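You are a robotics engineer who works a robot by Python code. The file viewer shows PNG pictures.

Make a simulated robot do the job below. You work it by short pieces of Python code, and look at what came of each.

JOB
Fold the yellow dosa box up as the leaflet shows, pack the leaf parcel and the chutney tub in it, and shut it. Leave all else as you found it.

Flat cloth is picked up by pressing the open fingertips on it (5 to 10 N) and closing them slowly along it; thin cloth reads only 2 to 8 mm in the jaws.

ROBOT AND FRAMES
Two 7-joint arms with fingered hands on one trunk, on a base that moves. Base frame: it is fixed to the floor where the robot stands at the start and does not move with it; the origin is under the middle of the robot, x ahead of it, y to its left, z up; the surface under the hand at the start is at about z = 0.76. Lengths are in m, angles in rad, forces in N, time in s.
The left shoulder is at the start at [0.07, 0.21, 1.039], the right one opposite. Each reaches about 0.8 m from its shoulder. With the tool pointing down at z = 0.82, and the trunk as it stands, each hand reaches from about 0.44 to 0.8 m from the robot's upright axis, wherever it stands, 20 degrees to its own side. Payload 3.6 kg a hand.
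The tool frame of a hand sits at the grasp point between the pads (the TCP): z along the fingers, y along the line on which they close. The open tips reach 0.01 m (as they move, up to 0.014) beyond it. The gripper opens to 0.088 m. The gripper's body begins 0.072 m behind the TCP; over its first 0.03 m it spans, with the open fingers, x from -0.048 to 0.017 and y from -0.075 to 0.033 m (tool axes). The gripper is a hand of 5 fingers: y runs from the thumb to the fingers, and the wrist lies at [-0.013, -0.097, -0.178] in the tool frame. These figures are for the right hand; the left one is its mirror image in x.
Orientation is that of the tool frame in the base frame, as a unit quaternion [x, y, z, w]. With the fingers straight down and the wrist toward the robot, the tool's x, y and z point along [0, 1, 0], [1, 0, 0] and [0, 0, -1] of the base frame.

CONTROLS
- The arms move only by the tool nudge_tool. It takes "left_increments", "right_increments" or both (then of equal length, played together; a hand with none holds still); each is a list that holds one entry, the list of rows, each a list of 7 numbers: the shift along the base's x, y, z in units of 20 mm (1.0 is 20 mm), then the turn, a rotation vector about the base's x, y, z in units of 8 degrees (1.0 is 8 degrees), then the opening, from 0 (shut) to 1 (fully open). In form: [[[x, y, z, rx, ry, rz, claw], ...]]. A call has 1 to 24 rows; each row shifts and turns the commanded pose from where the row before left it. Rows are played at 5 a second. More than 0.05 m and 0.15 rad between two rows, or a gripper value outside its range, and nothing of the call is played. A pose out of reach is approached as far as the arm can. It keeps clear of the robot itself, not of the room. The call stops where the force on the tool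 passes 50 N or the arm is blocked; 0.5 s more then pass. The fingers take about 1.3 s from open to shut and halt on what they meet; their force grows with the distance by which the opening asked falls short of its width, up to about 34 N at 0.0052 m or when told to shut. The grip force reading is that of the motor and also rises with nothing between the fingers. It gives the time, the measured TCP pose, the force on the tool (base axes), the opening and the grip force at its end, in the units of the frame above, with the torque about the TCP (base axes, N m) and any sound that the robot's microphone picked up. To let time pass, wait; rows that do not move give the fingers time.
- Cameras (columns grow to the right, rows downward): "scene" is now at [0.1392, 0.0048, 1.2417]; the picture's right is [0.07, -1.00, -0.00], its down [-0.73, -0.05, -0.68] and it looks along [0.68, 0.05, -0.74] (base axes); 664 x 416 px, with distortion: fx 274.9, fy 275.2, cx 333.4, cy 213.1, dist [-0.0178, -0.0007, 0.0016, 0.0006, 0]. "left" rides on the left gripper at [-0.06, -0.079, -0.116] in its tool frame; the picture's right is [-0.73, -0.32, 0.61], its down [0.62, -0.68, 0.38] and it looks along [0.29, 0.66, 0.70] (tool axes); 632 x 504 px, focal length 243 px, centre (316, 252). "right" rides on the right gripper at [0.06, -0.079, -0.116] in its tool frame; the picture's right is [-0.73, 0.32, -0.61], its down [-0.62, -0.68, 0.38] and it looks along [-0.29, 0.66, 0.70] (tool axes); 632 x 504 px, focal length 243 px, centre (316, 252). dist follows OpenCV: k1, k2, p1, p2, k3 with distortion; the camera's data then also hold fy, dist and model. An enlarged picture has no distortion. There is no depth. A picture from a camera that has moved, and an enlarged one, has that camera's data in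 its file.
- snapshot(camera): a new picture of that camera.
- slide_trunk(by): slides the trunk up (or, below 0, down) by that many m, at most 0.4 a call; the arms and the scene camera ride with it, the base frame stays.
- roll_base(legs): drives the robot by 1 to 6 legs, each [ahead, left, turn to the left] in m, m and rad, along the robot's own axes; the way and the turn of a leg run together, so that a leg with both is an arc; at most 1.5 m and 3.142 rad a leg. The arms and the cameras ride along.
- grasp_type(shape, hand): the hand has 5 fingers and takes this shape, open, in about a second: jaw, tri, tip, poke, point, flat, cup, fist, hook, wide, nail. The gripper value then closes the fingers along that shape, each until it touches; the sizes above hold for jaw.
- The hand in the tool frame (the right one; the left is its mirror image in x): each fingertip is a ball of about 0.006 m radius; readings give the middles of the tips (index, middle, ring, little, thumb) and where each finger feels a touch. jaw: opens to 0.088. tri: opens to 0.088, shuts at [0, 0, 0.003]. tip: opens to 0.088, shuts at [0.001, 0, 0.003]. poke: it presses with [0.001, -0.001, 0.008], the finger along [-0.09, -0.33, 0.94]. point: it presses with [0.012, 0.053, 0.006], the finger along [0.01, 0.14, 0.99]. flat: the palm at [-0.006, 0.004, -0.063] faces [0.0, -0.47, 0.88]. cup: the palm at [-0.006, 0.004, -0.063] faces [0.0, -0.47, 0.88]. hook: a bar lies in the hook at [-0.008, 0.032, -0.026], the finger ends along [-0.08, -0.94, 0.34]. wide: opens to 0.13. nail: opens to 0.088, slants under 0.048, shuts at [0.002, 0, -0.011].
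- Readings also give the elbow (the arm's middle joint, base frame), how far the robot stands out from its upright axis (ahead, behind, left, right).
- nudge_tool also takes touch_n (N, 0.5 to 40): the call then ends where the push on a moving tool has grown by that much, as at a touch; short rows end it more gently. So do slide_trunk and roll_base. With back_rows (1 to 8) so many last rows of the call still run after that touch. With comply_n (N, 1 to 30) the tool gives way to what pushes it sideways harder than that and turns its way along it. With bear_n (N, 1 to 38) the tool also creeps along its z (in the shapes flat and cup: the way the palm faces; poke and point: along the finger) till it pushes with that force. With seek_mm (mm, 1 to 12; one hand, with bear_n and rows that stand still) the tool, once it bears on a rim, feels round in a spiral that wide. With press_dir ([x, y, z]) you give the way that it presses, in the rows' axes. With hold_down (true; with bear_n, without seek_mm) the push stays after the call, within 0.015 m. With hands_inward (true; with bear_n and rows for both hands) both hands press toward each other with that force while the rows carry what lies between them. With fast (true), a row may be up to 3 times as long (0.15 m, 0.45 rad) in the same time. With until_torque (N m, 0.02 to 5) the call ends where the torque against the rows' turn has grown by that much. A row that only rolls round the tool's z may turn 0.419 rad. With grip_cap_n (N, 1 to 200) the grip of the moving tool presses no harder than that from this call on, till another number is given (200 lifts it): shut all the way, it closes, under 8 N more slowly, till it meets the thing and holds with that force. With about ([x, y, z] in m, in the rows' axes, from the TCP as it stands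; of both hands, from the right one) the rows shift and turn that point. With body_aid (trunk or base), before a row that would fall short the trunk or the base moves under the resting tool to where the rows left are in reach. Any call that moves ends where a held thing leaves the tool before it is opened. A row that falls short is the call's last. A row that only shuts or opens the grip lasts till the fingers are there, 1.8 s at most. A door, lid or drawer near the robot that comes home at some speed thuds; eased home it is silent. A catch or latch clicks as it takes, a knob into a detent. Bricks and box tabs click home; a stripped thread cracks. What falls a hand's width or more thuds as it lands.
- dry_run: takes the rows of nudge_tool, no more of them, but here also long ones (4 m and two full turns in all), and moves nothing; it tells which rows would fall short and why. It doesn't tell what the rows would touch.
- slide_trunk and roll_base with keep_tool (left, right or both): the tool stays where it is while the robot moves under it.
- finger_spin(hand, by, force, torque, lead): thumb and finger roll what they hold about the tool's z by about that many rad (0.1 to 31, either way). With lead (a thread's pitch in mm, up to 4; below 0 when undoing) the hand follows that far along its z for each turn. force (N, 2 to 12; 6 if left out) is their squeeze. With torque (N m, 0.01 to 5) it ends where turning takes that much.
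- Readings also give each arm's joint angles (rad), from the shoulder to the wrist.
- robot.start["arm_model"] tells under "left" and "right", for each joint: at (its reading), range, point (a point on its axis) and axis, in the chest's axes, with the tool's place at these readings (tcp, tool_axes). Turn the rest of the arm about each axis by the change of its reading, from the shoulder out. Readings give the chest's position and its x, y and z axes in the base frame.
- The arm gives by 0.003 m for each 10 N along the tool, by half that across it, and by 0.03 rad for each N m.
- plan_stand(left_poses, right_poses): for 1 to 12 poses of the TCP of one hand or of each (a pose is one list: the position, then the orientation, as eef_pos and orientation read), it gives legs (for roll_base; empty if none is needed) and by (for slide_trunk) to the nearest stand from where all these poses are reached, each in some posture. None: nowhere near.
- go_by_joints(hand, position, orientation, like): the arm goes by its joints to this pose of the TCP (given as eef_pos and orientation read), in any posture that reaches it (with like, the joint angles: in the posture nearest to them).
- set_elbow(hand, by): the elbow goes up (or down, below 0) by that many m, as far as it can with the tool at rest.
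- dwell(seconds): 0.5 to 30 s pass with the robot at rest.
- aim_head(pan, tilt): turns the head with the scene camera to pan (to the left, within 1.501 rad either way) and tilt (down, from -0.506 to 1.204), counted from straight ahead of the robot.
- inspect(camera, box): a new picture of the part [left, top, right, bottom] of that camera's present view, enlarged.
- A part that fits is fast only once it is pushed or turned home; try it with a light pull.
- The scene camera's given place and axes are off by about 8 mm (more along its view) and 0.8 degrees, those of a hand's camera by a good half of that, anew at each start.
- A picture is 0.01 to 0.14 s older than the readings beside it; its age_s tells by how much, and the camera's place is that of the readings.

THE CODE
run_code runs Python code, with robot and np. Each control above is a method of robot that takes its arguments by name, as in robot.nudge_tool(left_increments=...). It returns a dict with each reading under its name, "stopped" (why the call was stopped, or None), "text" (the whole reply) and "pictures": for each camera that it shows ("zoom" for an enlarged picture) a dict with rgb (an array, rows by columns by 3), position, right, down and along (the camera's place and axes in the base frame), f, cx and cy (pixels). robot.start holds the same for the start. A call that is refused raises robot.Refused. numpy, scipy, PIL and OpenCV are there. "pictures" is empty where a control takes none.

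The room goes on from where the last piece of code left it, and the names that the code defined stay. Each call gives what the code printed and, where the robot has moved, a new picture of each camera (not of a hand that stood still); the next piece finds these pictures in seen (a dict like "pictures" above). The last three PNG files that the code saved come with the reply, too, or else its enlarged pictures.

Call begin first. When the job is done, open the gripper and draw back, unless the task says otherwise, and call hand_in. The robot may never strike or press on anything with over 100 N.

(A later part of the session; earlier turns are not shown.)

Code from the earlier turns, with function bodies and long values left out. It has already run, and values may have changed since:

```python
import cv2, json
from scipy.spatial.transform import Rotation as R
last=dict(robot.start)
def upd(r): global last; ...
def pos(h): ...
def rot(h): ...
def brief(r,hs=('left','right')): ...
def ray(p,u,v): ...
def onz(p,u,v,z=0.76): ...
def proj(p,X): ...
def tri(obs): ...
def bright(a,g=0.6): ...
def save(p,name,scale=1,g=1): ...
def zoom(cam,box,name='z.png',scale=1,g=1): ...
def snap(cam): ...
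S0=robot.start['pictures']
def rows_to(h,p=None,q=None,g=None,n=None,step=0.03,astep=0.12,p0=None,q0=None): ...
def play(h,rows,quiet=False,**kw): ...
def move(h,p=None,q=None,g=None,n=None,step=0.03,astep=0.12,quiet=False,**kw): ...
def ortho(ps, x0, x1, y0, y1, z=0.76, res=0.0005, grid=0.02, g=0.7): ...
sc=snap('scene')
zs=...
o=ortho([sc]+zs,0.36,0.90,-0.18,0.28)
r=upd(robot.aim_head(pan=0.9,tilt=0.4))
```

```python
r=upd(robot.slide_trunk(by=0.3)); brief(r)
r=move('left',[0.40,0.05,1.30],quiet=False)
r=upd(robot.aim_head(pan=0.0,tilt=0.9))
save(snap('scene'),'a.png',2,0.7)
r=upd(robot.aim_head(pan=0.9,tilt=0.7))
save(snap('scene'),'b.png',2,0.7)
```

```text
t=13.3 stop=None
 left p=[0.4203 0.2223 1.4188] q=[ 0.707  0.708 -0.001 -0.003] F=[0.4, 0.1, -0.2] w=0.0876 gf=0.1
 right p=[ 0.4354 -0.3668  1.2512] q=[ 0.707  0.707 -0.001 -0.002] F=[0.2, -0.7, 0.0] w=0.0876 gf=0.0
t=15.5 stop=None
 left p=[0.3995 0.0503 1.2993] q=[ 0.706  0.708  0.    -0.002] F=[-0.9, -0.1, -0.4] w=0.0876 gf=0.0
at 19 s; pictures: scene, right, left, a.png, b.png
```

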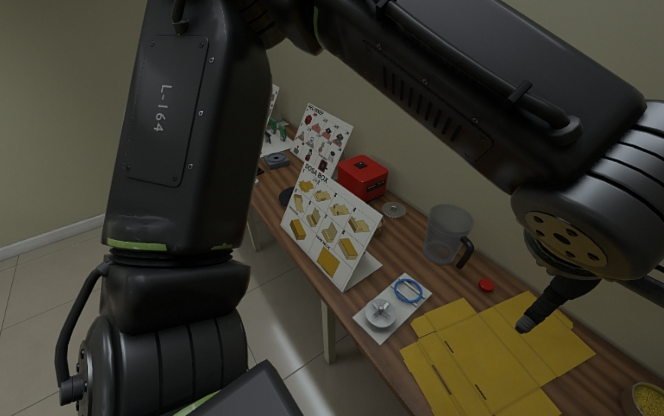

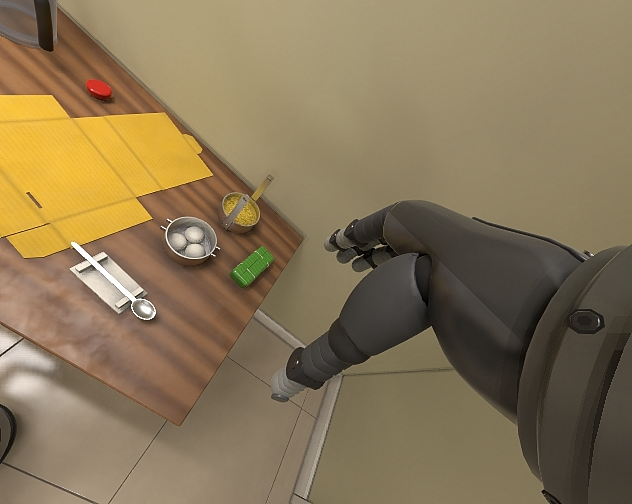

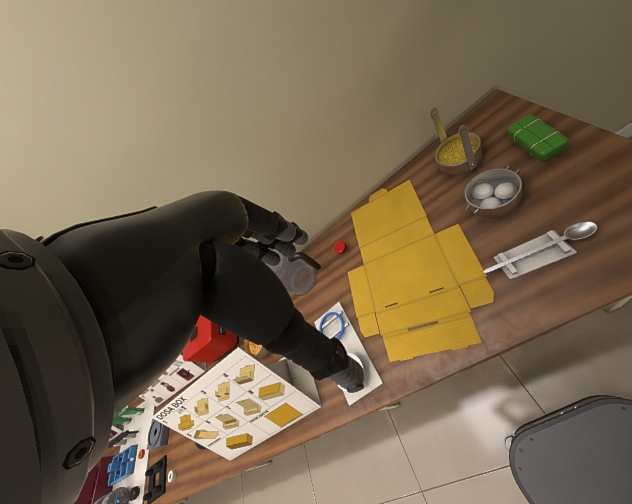

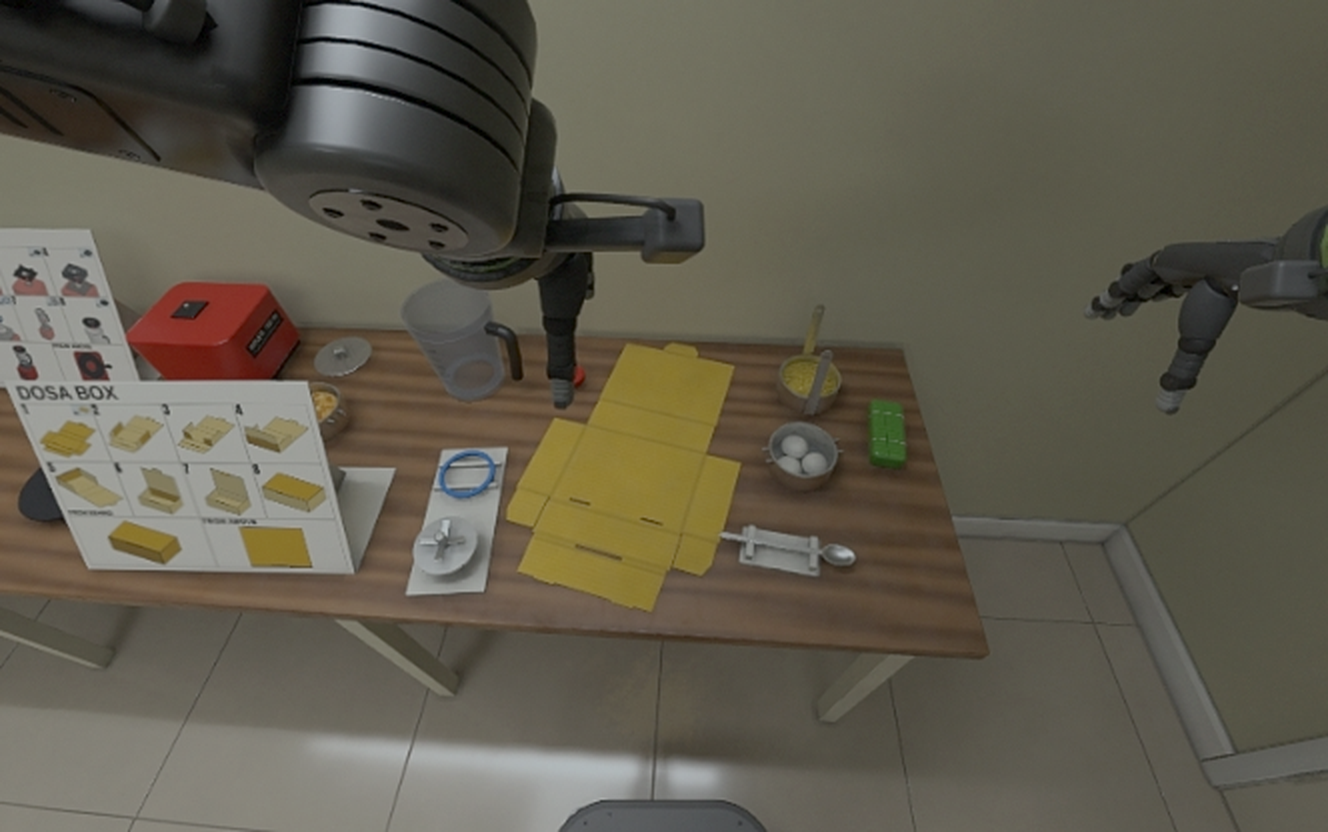

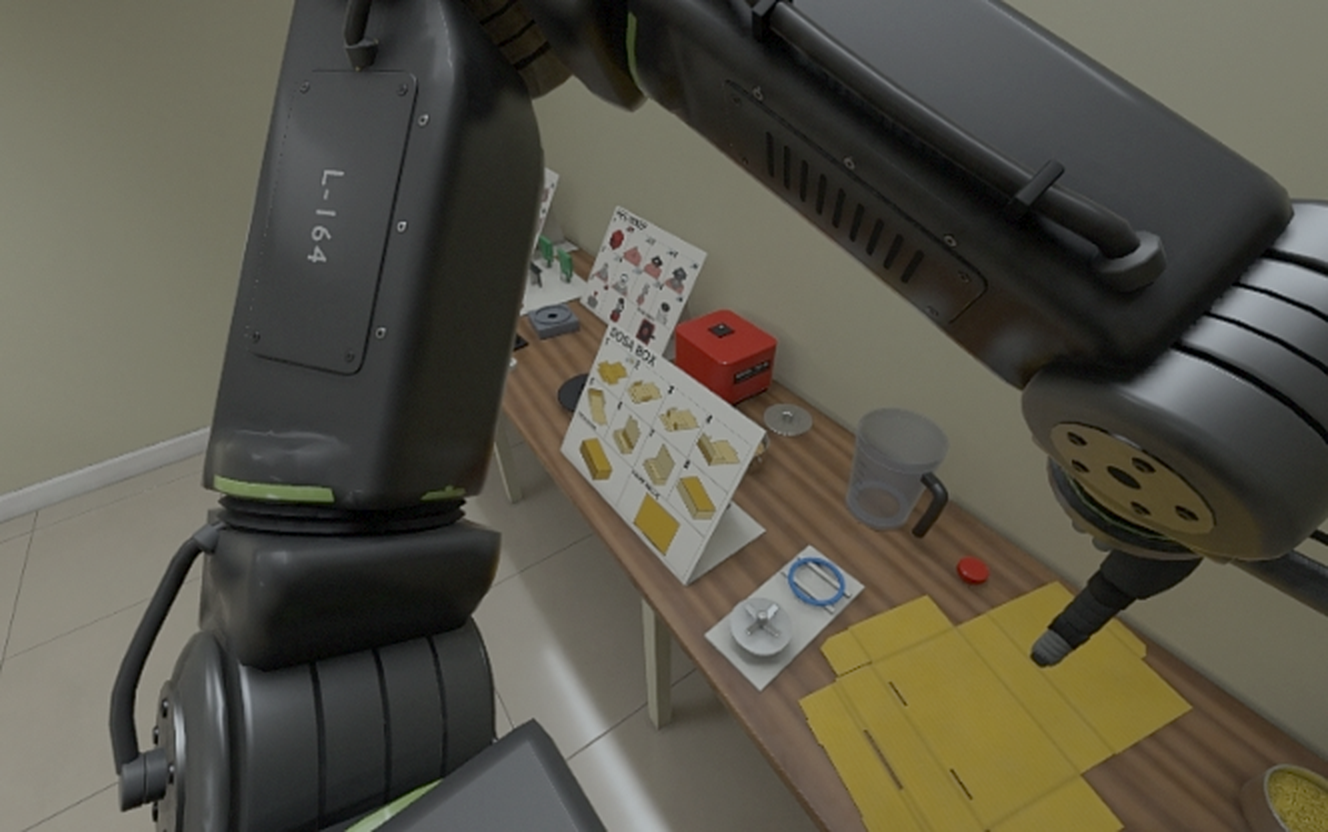

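```python
zoom('scene',[280,98,365,180],'a.png',2,0.7)
zoom('left',[60,380,220,504],'b.png',2,1)
```

```text
at 19 s; pictures: a.png, b.png
```

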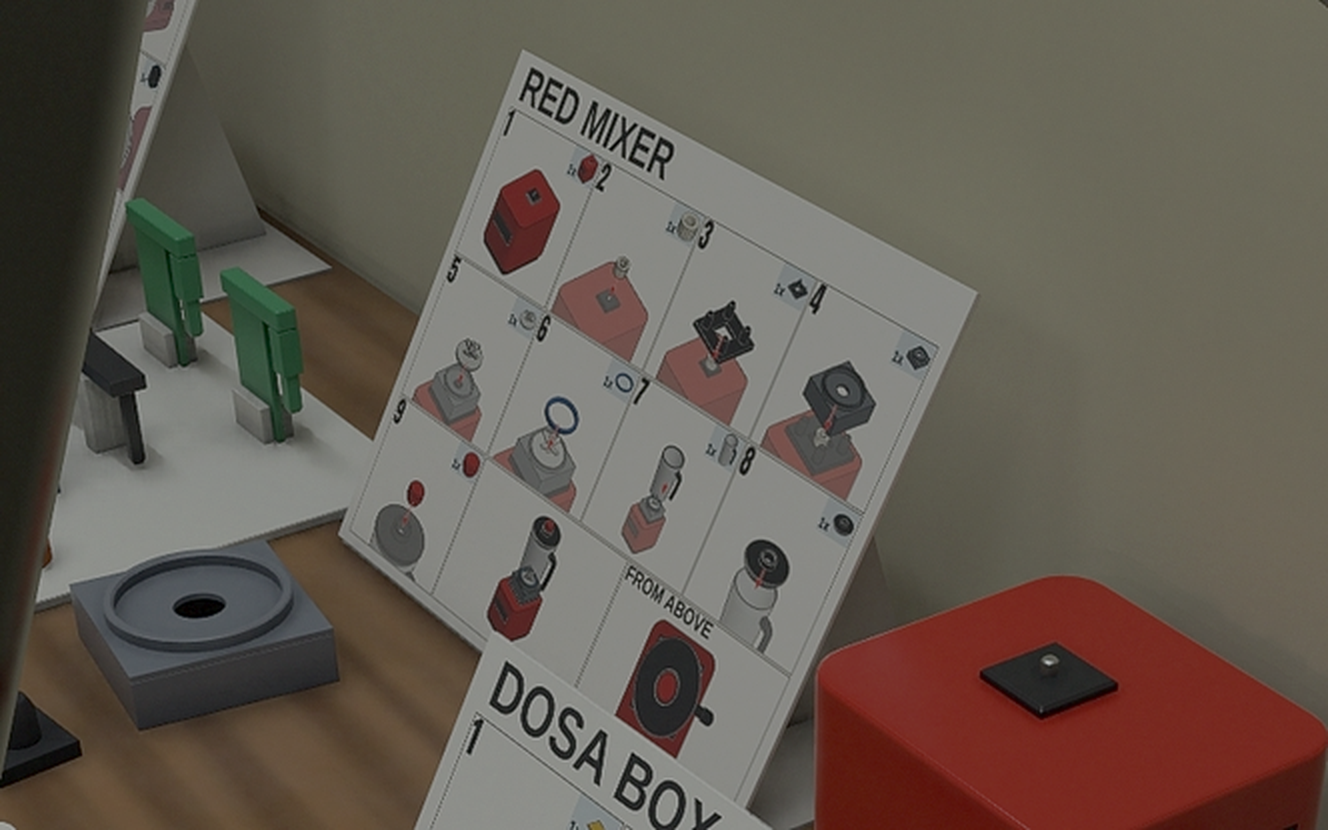

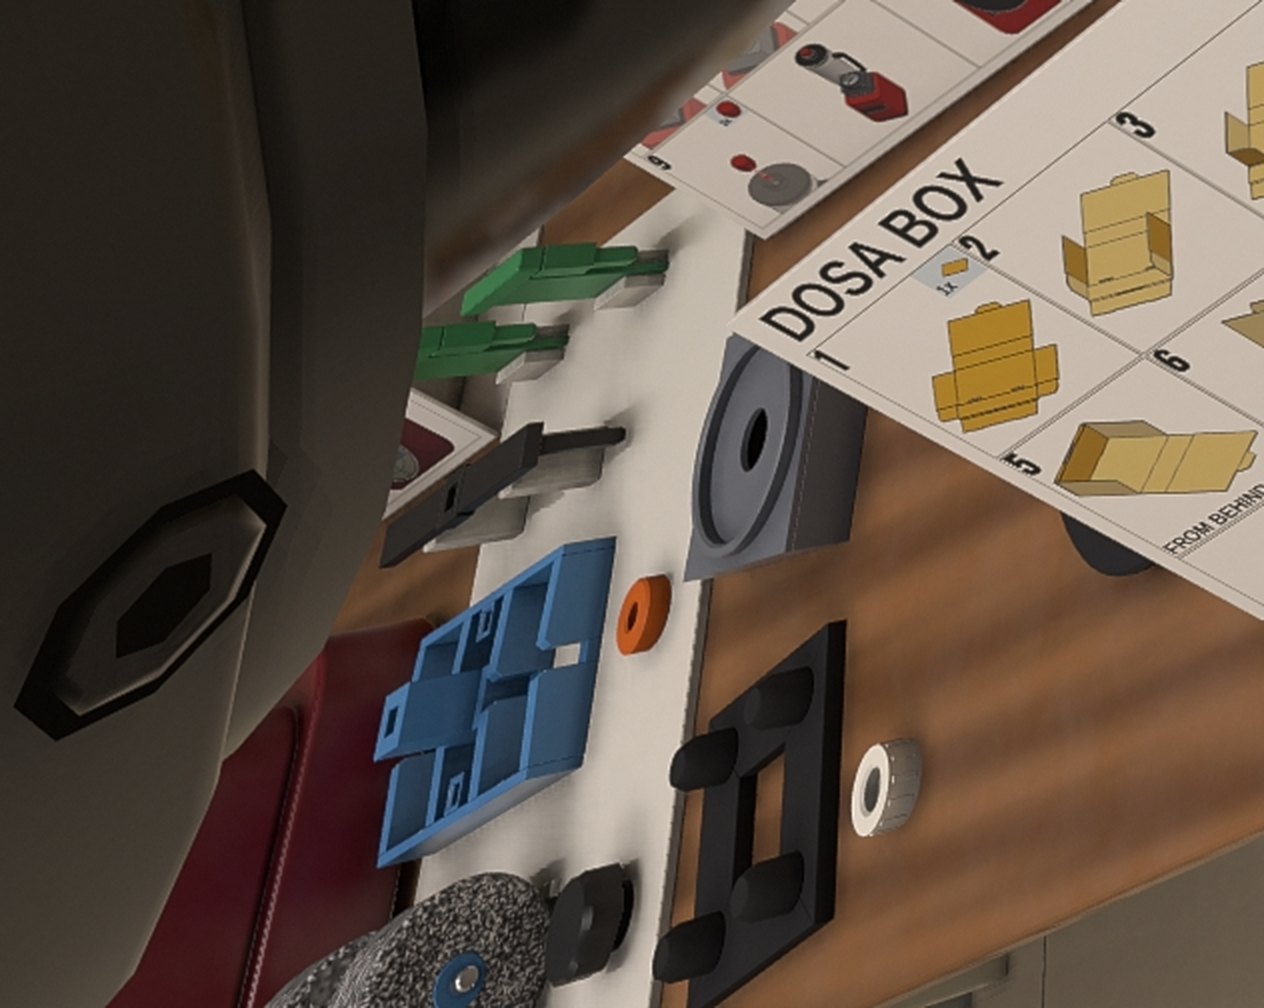

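```python
Q0=R.from_quat([0.7071,0.7071,0,0])
def Rz(d): return R.from_rotvec([0,0,np.radians(d)])
def Ry(d): return R.from_rotvec([0,np.radians(d),0])
def Rx(d): return R.from_rotvec([np.radians(d),0,0])
r=move('left',[0.60,0.62,1.22],Rz(30)*Q0)
save(snap('left'),'a.png',2)
```

```text
t=24.2 stop=None
 left p=[0.5996 0.6226 1.2177] q=[ 0.503  0.864 -0.002  0.   ] F=[0.8, 0.0, 0.4] w=0.0876 gf=0.1
at 24 s; pictures: scene, left, a.png
```

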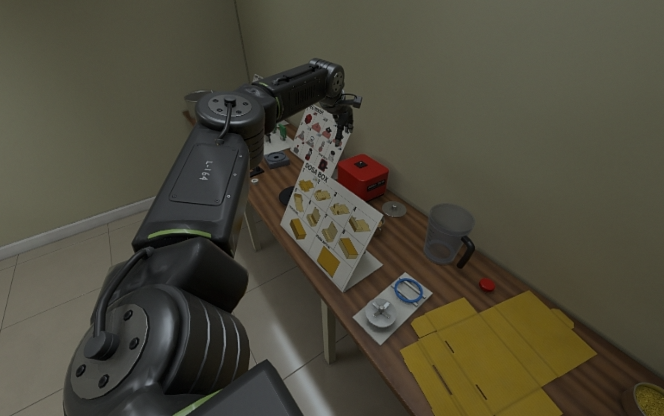

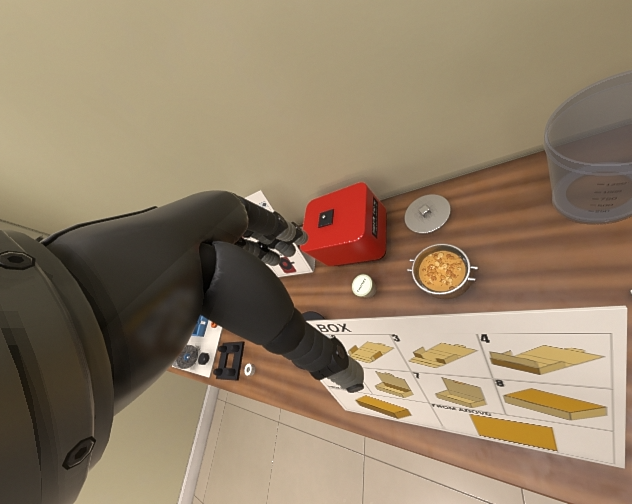

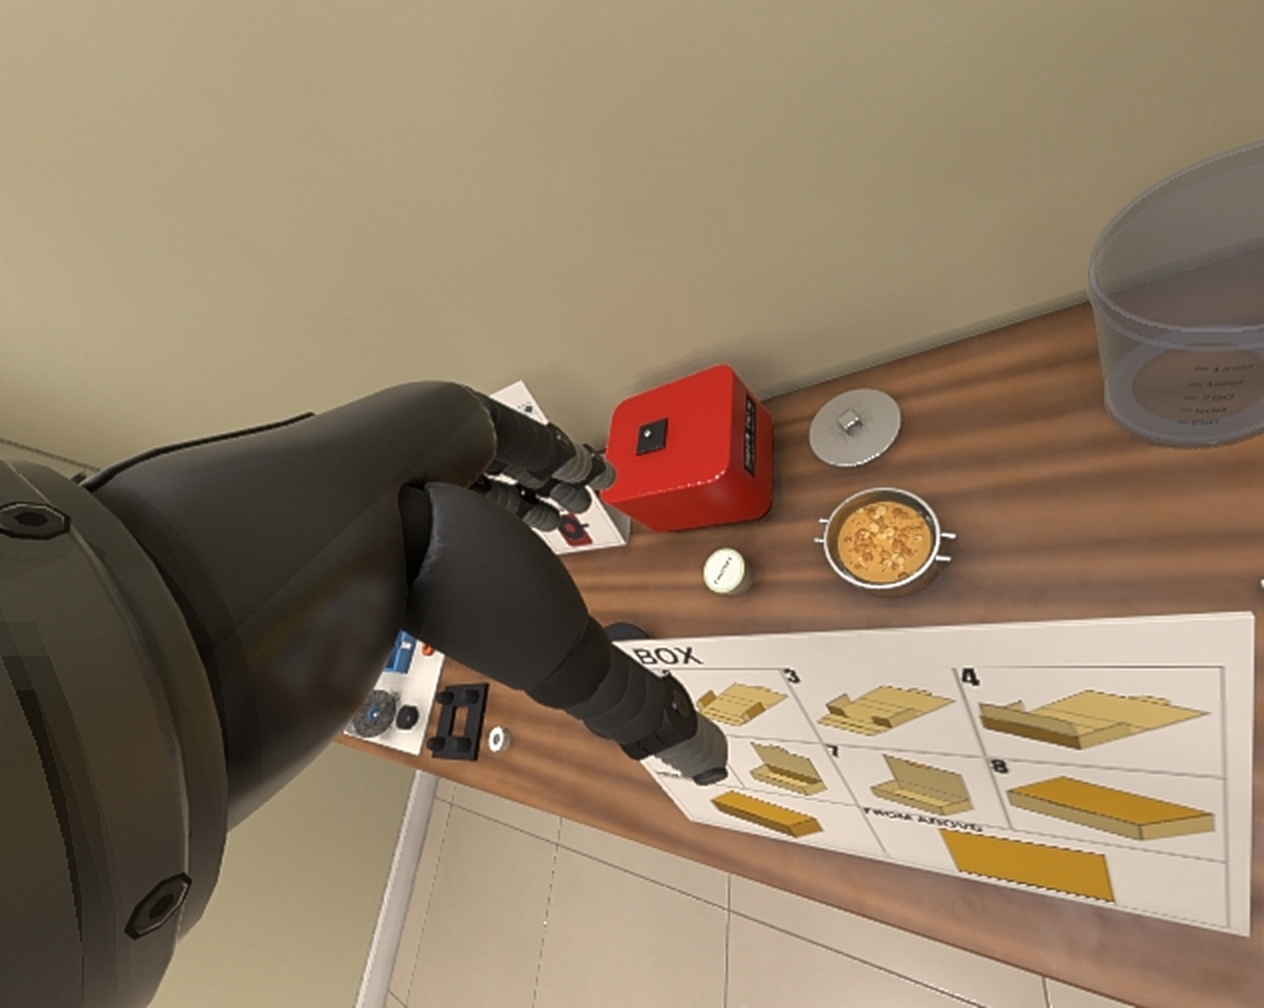

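```python
L1=snap('left')
zt1=zoom('left',[323,255,403,319],'a.png',1)
print(onz(L1,363,286,0.80))
r=move('left',[0.66,0.70,1.16],Rz(45)*Q0)
L2=snap('left'); save(L2,'b.png',2)
```

```text
[0.7564 0.807  0.8   ]
t=25.2 stop=None
 left p=[0.6153 0.6415 1.2029] q=[0.467 0.884 0.    0.002] F=[-0.5, -0.8, 0.3] w=0.0876 gf=0.0
at 25 s; pictures: scene, left, a.png, b.png
```

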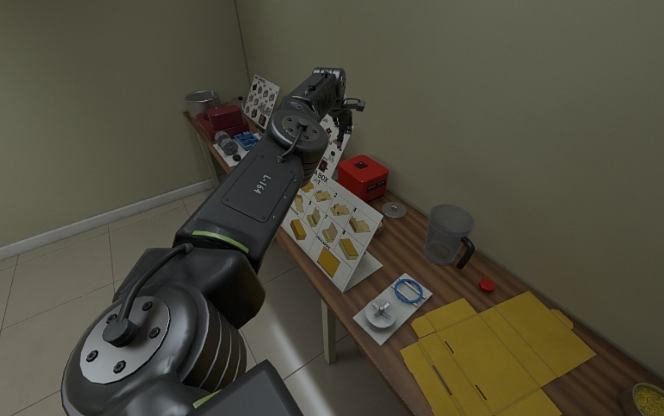

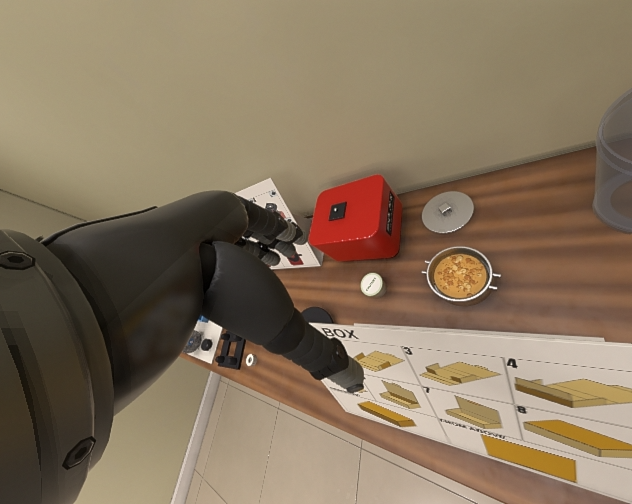

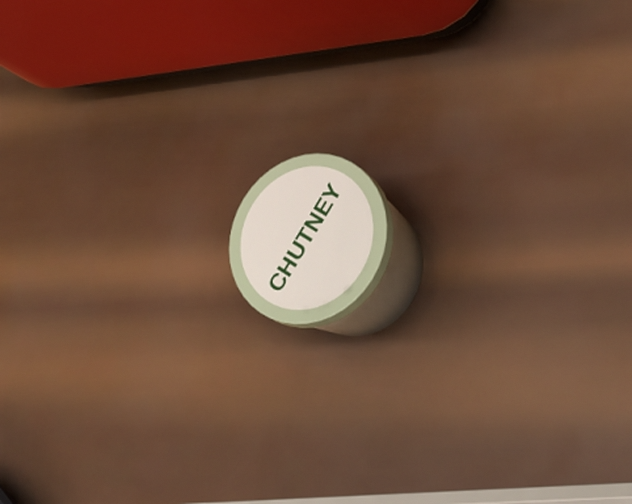

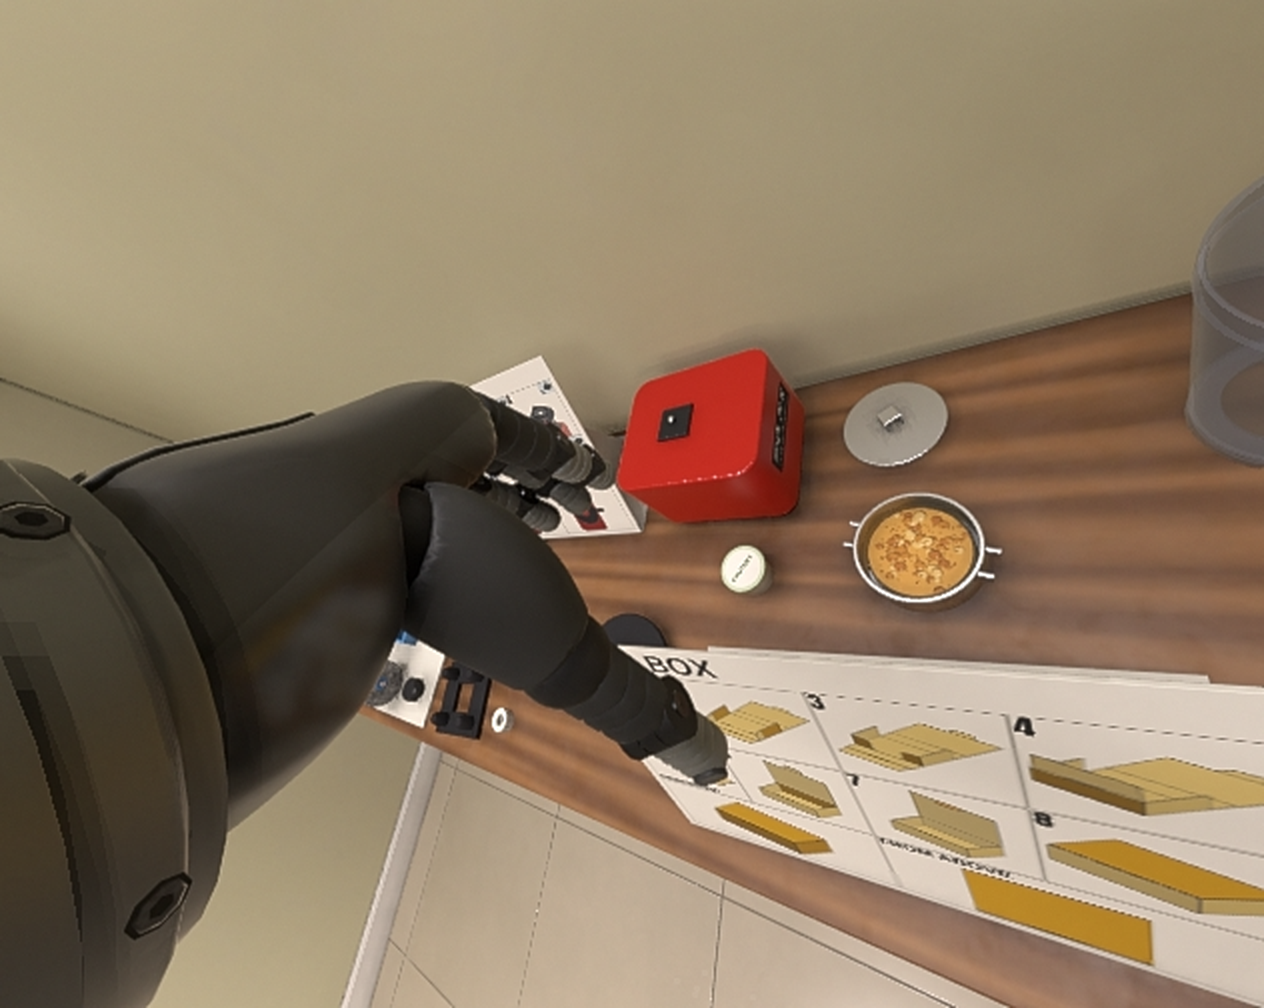

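```python
print(r['text'][-900:])
STD=('time_s','left_eef_pos','left_orientation','left_force','left_torque','left_grip_width','left_grip_force','left_shape','left_fingertips','left_joint angles','left_elbow','right_eef_pos','right_orientation','right_force','right_torque','right_grip_width','right_grip_force','right_shape','right_fingertips','right_joint angles','right_elbow','trunk travel','robot x, y','stands out','chest position','chest axes','head pan','left joints allow','right joints allow')
def brief(r,hs=('left','right')):
    s='t=%.1f stop=%s'%(r.get('time_s',-1),r.get('stopped'))
    for h in hs:
        if h+'_eef_pos' in r:
            s+='\n %s p=%s q=%s F=%s w=%.4f gf=%.1f'%(h,np.round(r[h+'_eef_pos'],4),np.round(r[h+'_orientation'],3),r[h+'_force'],r[h+'_grip_width'],r[h+'_grip_force'])
    for l in r['text'].split('\n'):
        if not l.startswith(STD): s+='\n  | '+l
    print(s)
r=move('left',[0.50,0.25,1.20],Q0)
r=upd(robot.aim_head(pan=0.0,tilt=0.85))
for h in ('left','right'):
    r=upd(robot.grasp_type(shape='nail',hand=h)); print(r[h+'_fingertips'],r[h+'_grip_width'])
tips={}
for g in (1.0,0.7,0.55,0.45,0.35,0.25,0.15,0.05,0.0):
    r=move('right',g=g,n=3,quiet=True); tips[g]=np.array(r['right_fingertips']); print(g,r['right_grip_width'],r['right_fingertips'])
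zoom('right',[230,180,470,420],'a.png',2,0.7)
```

```text
far as the arm can: row 2 (row 2: the arm is stretched; short by 0.024 m and 0.052 rad)
right_eef_pos: [0.4335, -0.3648, 1.2534]
right_orientation: [0.707, 0.707, -0.001, -0.001]
right_force: [0.6, 0.3, 0.4]
right_torque: [0.01, 0.01, 0.0]
right_grip_width: 0.0876
right_grip_force: 0.0
right_shape: jaw
right_fingertips: [[0.0043, 0.0493, 0.0019], [-0.0098, 0.0496, 0.0022], [-0.0233, 0.05, 0.0], [-0.0359, 0.0472, -0.0167], [-0.0008, -0.0499, 0.0015]]
right_joint angles: [0.286, 1.909, -0.152, 2.185, 1.543, -0.96, 0.66]
right_elbow: [0.073, -0.5001, 1.4412]
left joints allow a turn about the tool's z of: [0.0, -0.349]
trunk travel left (down, up): [-0.875, 0.065]
robot x, y, heading: [0.0018, 0.0024, 0.001]
stands out: [0.67, 0.267, 0.708, 0.575]
chest position: [0.0015, 0.0017, 1.34]
chest axes: [[1.0, 0.0, -0.0013], [0.0, 1.0, -0.0005], [0.0013, 0.0005, 1.0]]
head pan, tilt: [0.899, 0.7]
t=29.0 stop=None
 left p=[0.5035 0.2474 1.2036] q=[0.706 0.708 0.001 0.   ] F=[-0.7, 0.3, -0.3] w=0.0876 gf=0.0
[[0.0002, 0.0475, 0.0018], [0.0071, -0.0026, -0.0382], [0.0219, -0.0065, -0.043], [0.0306, -0.0076, -0.0468], [0.0002, -0.0499, 0.0016]] 0.0857
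[[0.0003, 0.0488, 0.0018], [-0.0066, -0.0024, -0.0381], [-0.0212, -0.0064, -0.0436], [-0.0309, -0.0081, -0.0473], [-0.0008, -0.0499, 0.0015]] 0.0834
1.0 0.0834 [[0.0003, 0.0488, 0.0018], [-0.0061, -0.0022, -0.0386], [-0.021, -0.0068, -0.0457], [-0.0315, -0.007, -0.052], [-0.0008, -0.0499, 0.0015]]
0.7 0.0607 [[-0.0003, 0.0355, -0.0026], [-0.007, -0.0033, -0.0398], [-0.021, -0.0068, -0.0457], [-0.0315, -0.007, -0.052], [0.0002, -0.036, -0.0035]]
0.55 0.0486 [[0.0007, 0.0297, -0.0105], [-0.0066, -0.0031, -0.0383], [-0.021, -0.0068, -0.0457], [-0.0315, -0.007, -0.052], [-0.0001, -0.0297, -0.0118]]
0.45 0.0412 [[0.0009, 0.0263, -0.011], [-0.0072, -0.003, -0.0399], [-0.021, -0.0068, -0.0457], [-0.0297, -0.0072, -0.0517], [0.0001, -0.0261, -0.0121]]
0.35 0.0314 [[0.0012, 0.0216, -0.0111], [-0.0072, -0.003, -0.0399], [-0.021, -0.0068, -0.0457], [-0.0297, -0.0072, -0.0517], [0.001, -0.0226, -0.011]]
0.25 0.0219 [[0.0013, 0.0172, -0.0101], [-0.0066, -0.0033, -0.0393], [-0.021, -0.0068, -0.0457], [-0.0309, -0.0068, -0.0519], [0.0019, -0.0163, -0.0108]]
0.15 0.0122 [[0.0023, 0.0124, -0.0111], [-0.007, -0.0034, -0.0399], [-0.021, -0.0068, -0.0457], [-0.0309, -0.0068, -0.0519], [0.0011, -0.0133, -0.0112]]
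0.05 0.0047 [[0.0028, 0.008, -0.0097], [-0.0076, -0.0031, -0.04], [-0.0202, -0.0052, -0.0468], [-0.0309, -0.0068, -0.0519], [0.0021, -0.0087, -0.0125]]
0.0 0.0 [[0.0032, 0.0019, -0.011], [-0.0067, -0.0034, -0.0477], [-0.0207, -0.0055, -0.0522], [-0.0297, -0.0073, -0.0569], [0.0025, -0.0033, -0.0116]]
at 45 s; pictures: scene, right, left, a.png
```

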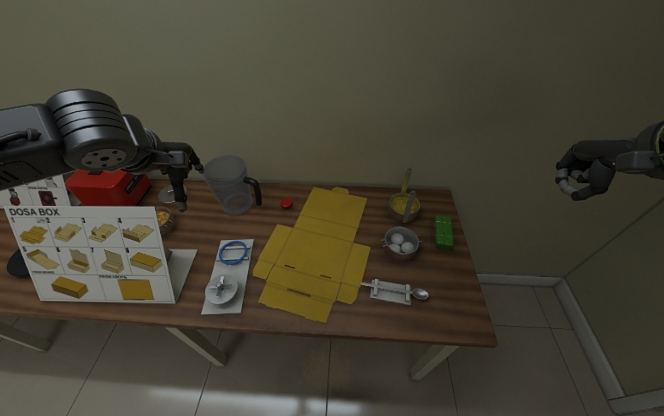

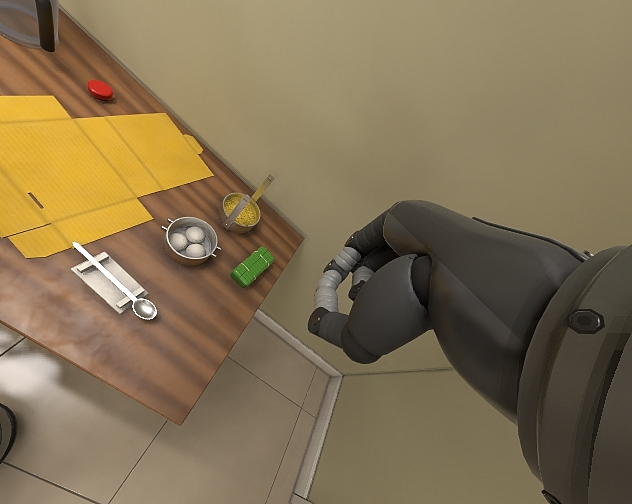

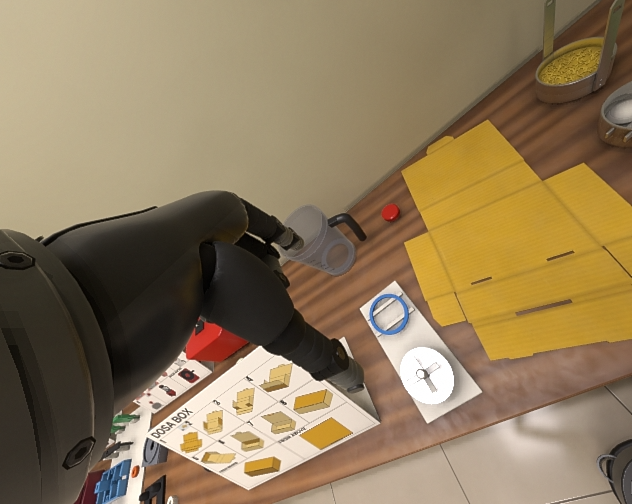

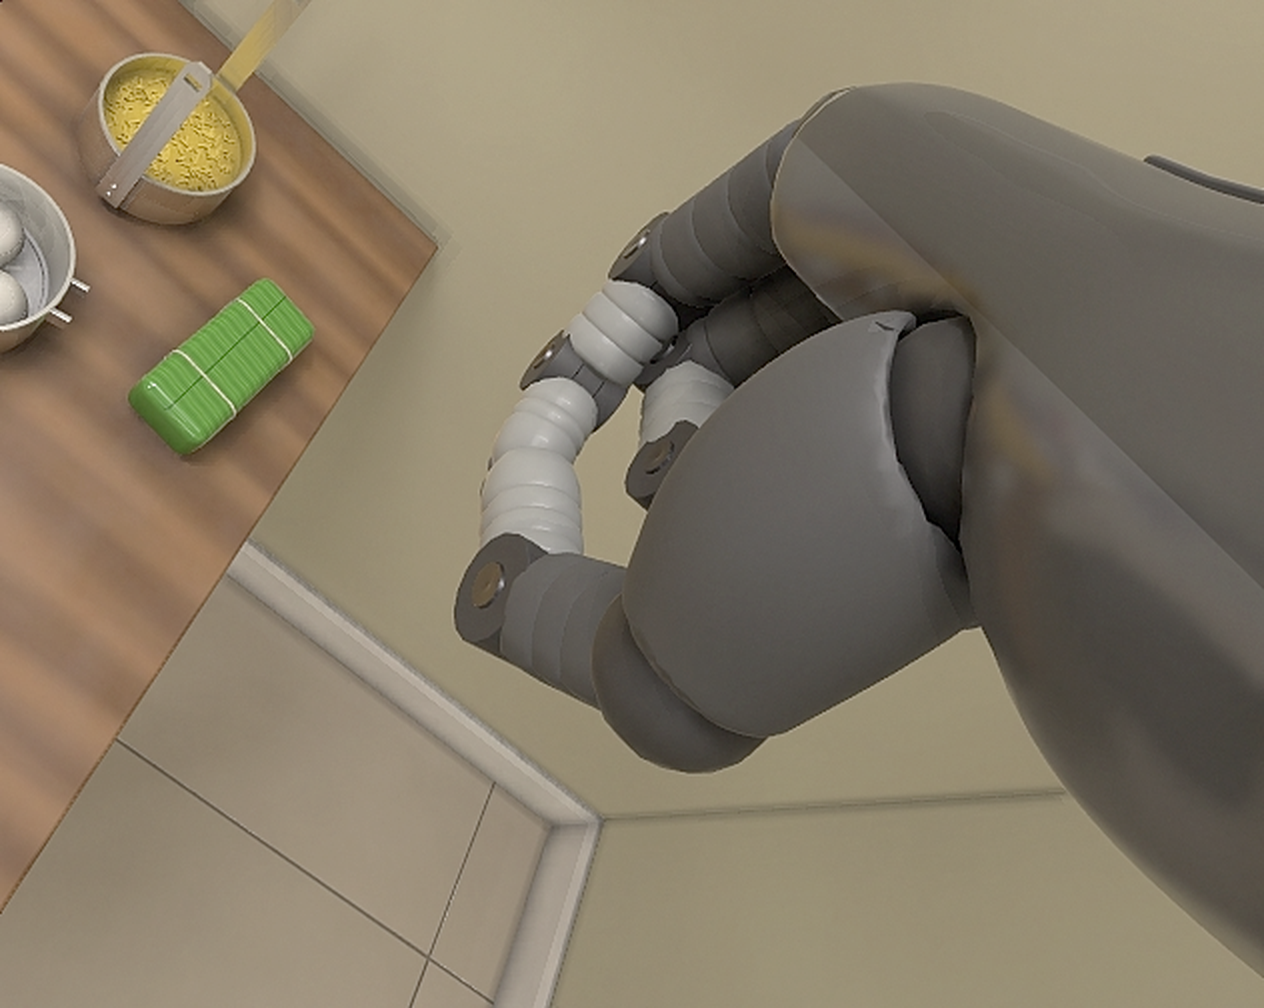

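```python
r=move('left',[0.45,0.35,1.22],Q0,quiet=True)
r=move('right',[0.45,-0.03,1.33],Rz(80)*Q0,g=0.5)
r=upd(robot.aim_head(pan=0.0,tilt=0.5))
sc=snap('scene'); u,v=proj(sc,pos('right'))[0]; print(u,v)
zoom('scene',[u-55,v-50,u+55,v+20],'a.png',2,0.5)
```

```text
t=49.2 stop=None
 right p=[ 0.4495 -0.0306  1.3308] q=[ 0.087  0.996  0.    -0.001] F=[-0.2, -0.3, 0.3] w=0.0443 gf=0.1
356.8069839636454 264.7822087751773
at 50 s; pictures: scene, right, left, a.png
```

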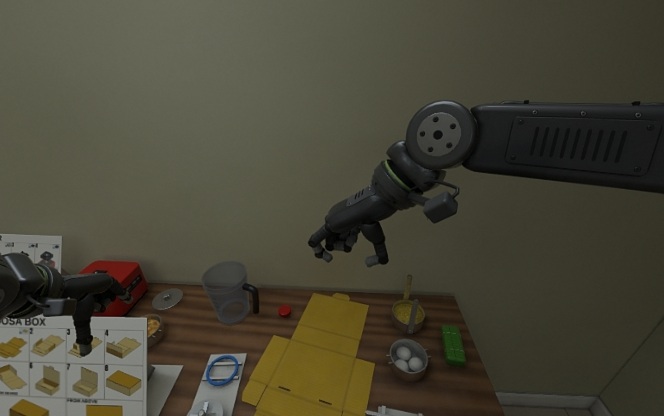

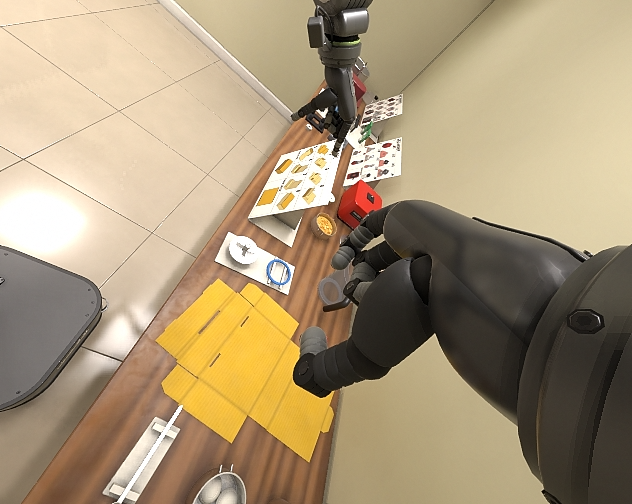

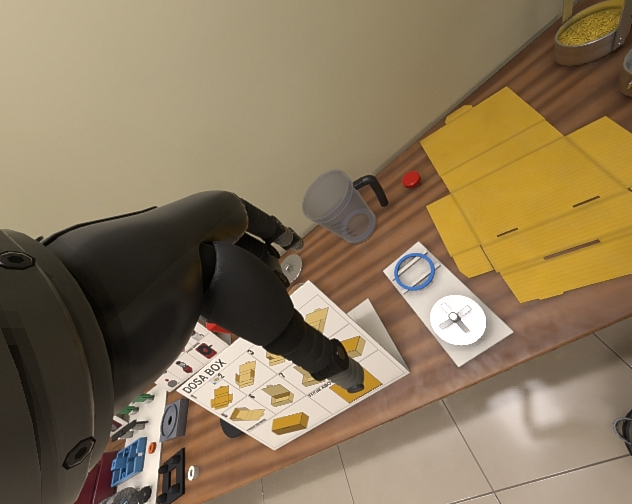

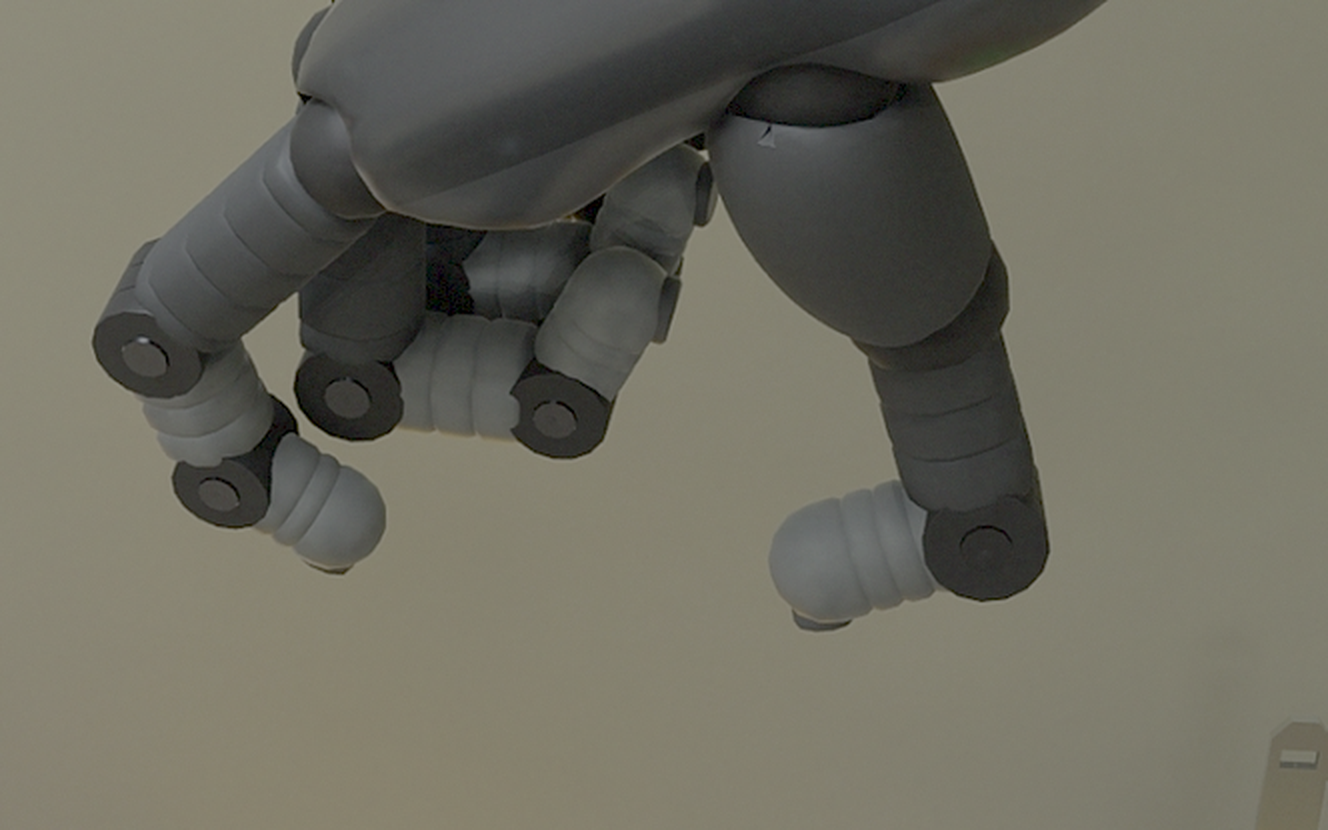

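```python
AM=robot.start['arm_model']
def fk(h,q,chest=None):
    m=AM[h]; T=np.eye(4); pts=[]; axs=[]
    for i in range(7):
        a=np.array(m['axis'][i]);a=a/np.linalg.norm(a); p=np.array(m['point'][i])
        pts.append(T[:3,:3]@p+T[:3,3]); axs.append(T[:3,:3]@a)
        Rm=R.from_rotvec(a*(q[i]-m['at'][i])).as_matrix()
        Ti=np.eye(4);Ti[:3,:3]=Rm;Ti[:3,3]=p-Rm@p
        T=T@Ti
    p=T[:3,:3]@np.array(m['tcp'])+T[:3,3]; Rt=T[:3,:3]@np.array(m['tool_axes']).T
    pts=np.array(pts);axs=np.array(axs)
    if chest is not None:
        cp,cR=chest; p=cR@p+cp; Rt=cR@Rt; pts=pts@cR.T+cp; axs=axs@cR.T
    return p,Rt,pts,axs
def chest_now(): return np.array(last['chest position']),np.array(last['chest axes']).T
def ik(h,p,q,chest,q0,iters=150):
    lo,hi=np.array(AM[h]['range']).T; x=np.array(q0,float); mid=(lo+hi)/2
    Rd=q.as_matrix()
    for it in range(iters):
        pp,Rt,pts,axs=fk(h,x,chest)
        e=np.r_[p-pp,0.3*R.from_matrix(Rd@Rt.T).as_rotvec()]
        J=np.r_[np.cross(axs,pp-pts).T,0.3*axs.T]
        Jp=J.T@np.linalg.inv(J@J.T+1e-4*np.eye(6))
        gN=-((x-mid)/(hi-lo)*2)**5*0.1
        dx=Jp@e+((np.eye(7)-Jp@J)@gN if it<iters-15 else 0)
        dx*=min(1,0.3/max(1e-9,np.abs(dx).max()))
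        x=np.clip(x+dx,lo,hi)
    return x,np.linalg.norm(e),np.minimum(x-lo,hi-x).min(),pts
for h in ('left','right'):
    p,Rt,pts,_=fk(h,last[h+'_joint angles'],chest_now()); print(p,pos(h),(R.from_matrix(Rt)*rot(h).inv()).as_rotvec(),pts[3],last[h+'_elbow'])
r=move('right',[0.42,-0.30,1.25],Rz(20)*Q0,quiet=True)
r=upd(robot.aim_head(pan=0.0,tilt=0.9))
SH=snap('scene')
o=ortho([SH],0.30,1.05,-0.55,1.0,res=0.00125,grid=0.1); save(o,'a.png')
o=ortho([S0['scene']],0.30,1.05,-0.55,1.0,res=0.00125,grid=0.1); save(o,'b.png')
```

```text
[0.4464 0.3534 1.2152] [0.4485 0.3532 1.2158] [-0.0022 -0.0033 -0.0004] [0.1023 0.5187 1.3456] [0.0996, 0.5162, 1.3464]
[ 0.4473 -0.03    1.3309] [ 0.4499 -0.0309  1.3306] [-0.0015 -0.0026  0.0003] [ 0.2719 -0.365   1.5113] [0.2732, -0.3661, 1.513]
at 54 s; pictures: scene, right, a.png, b.png
```

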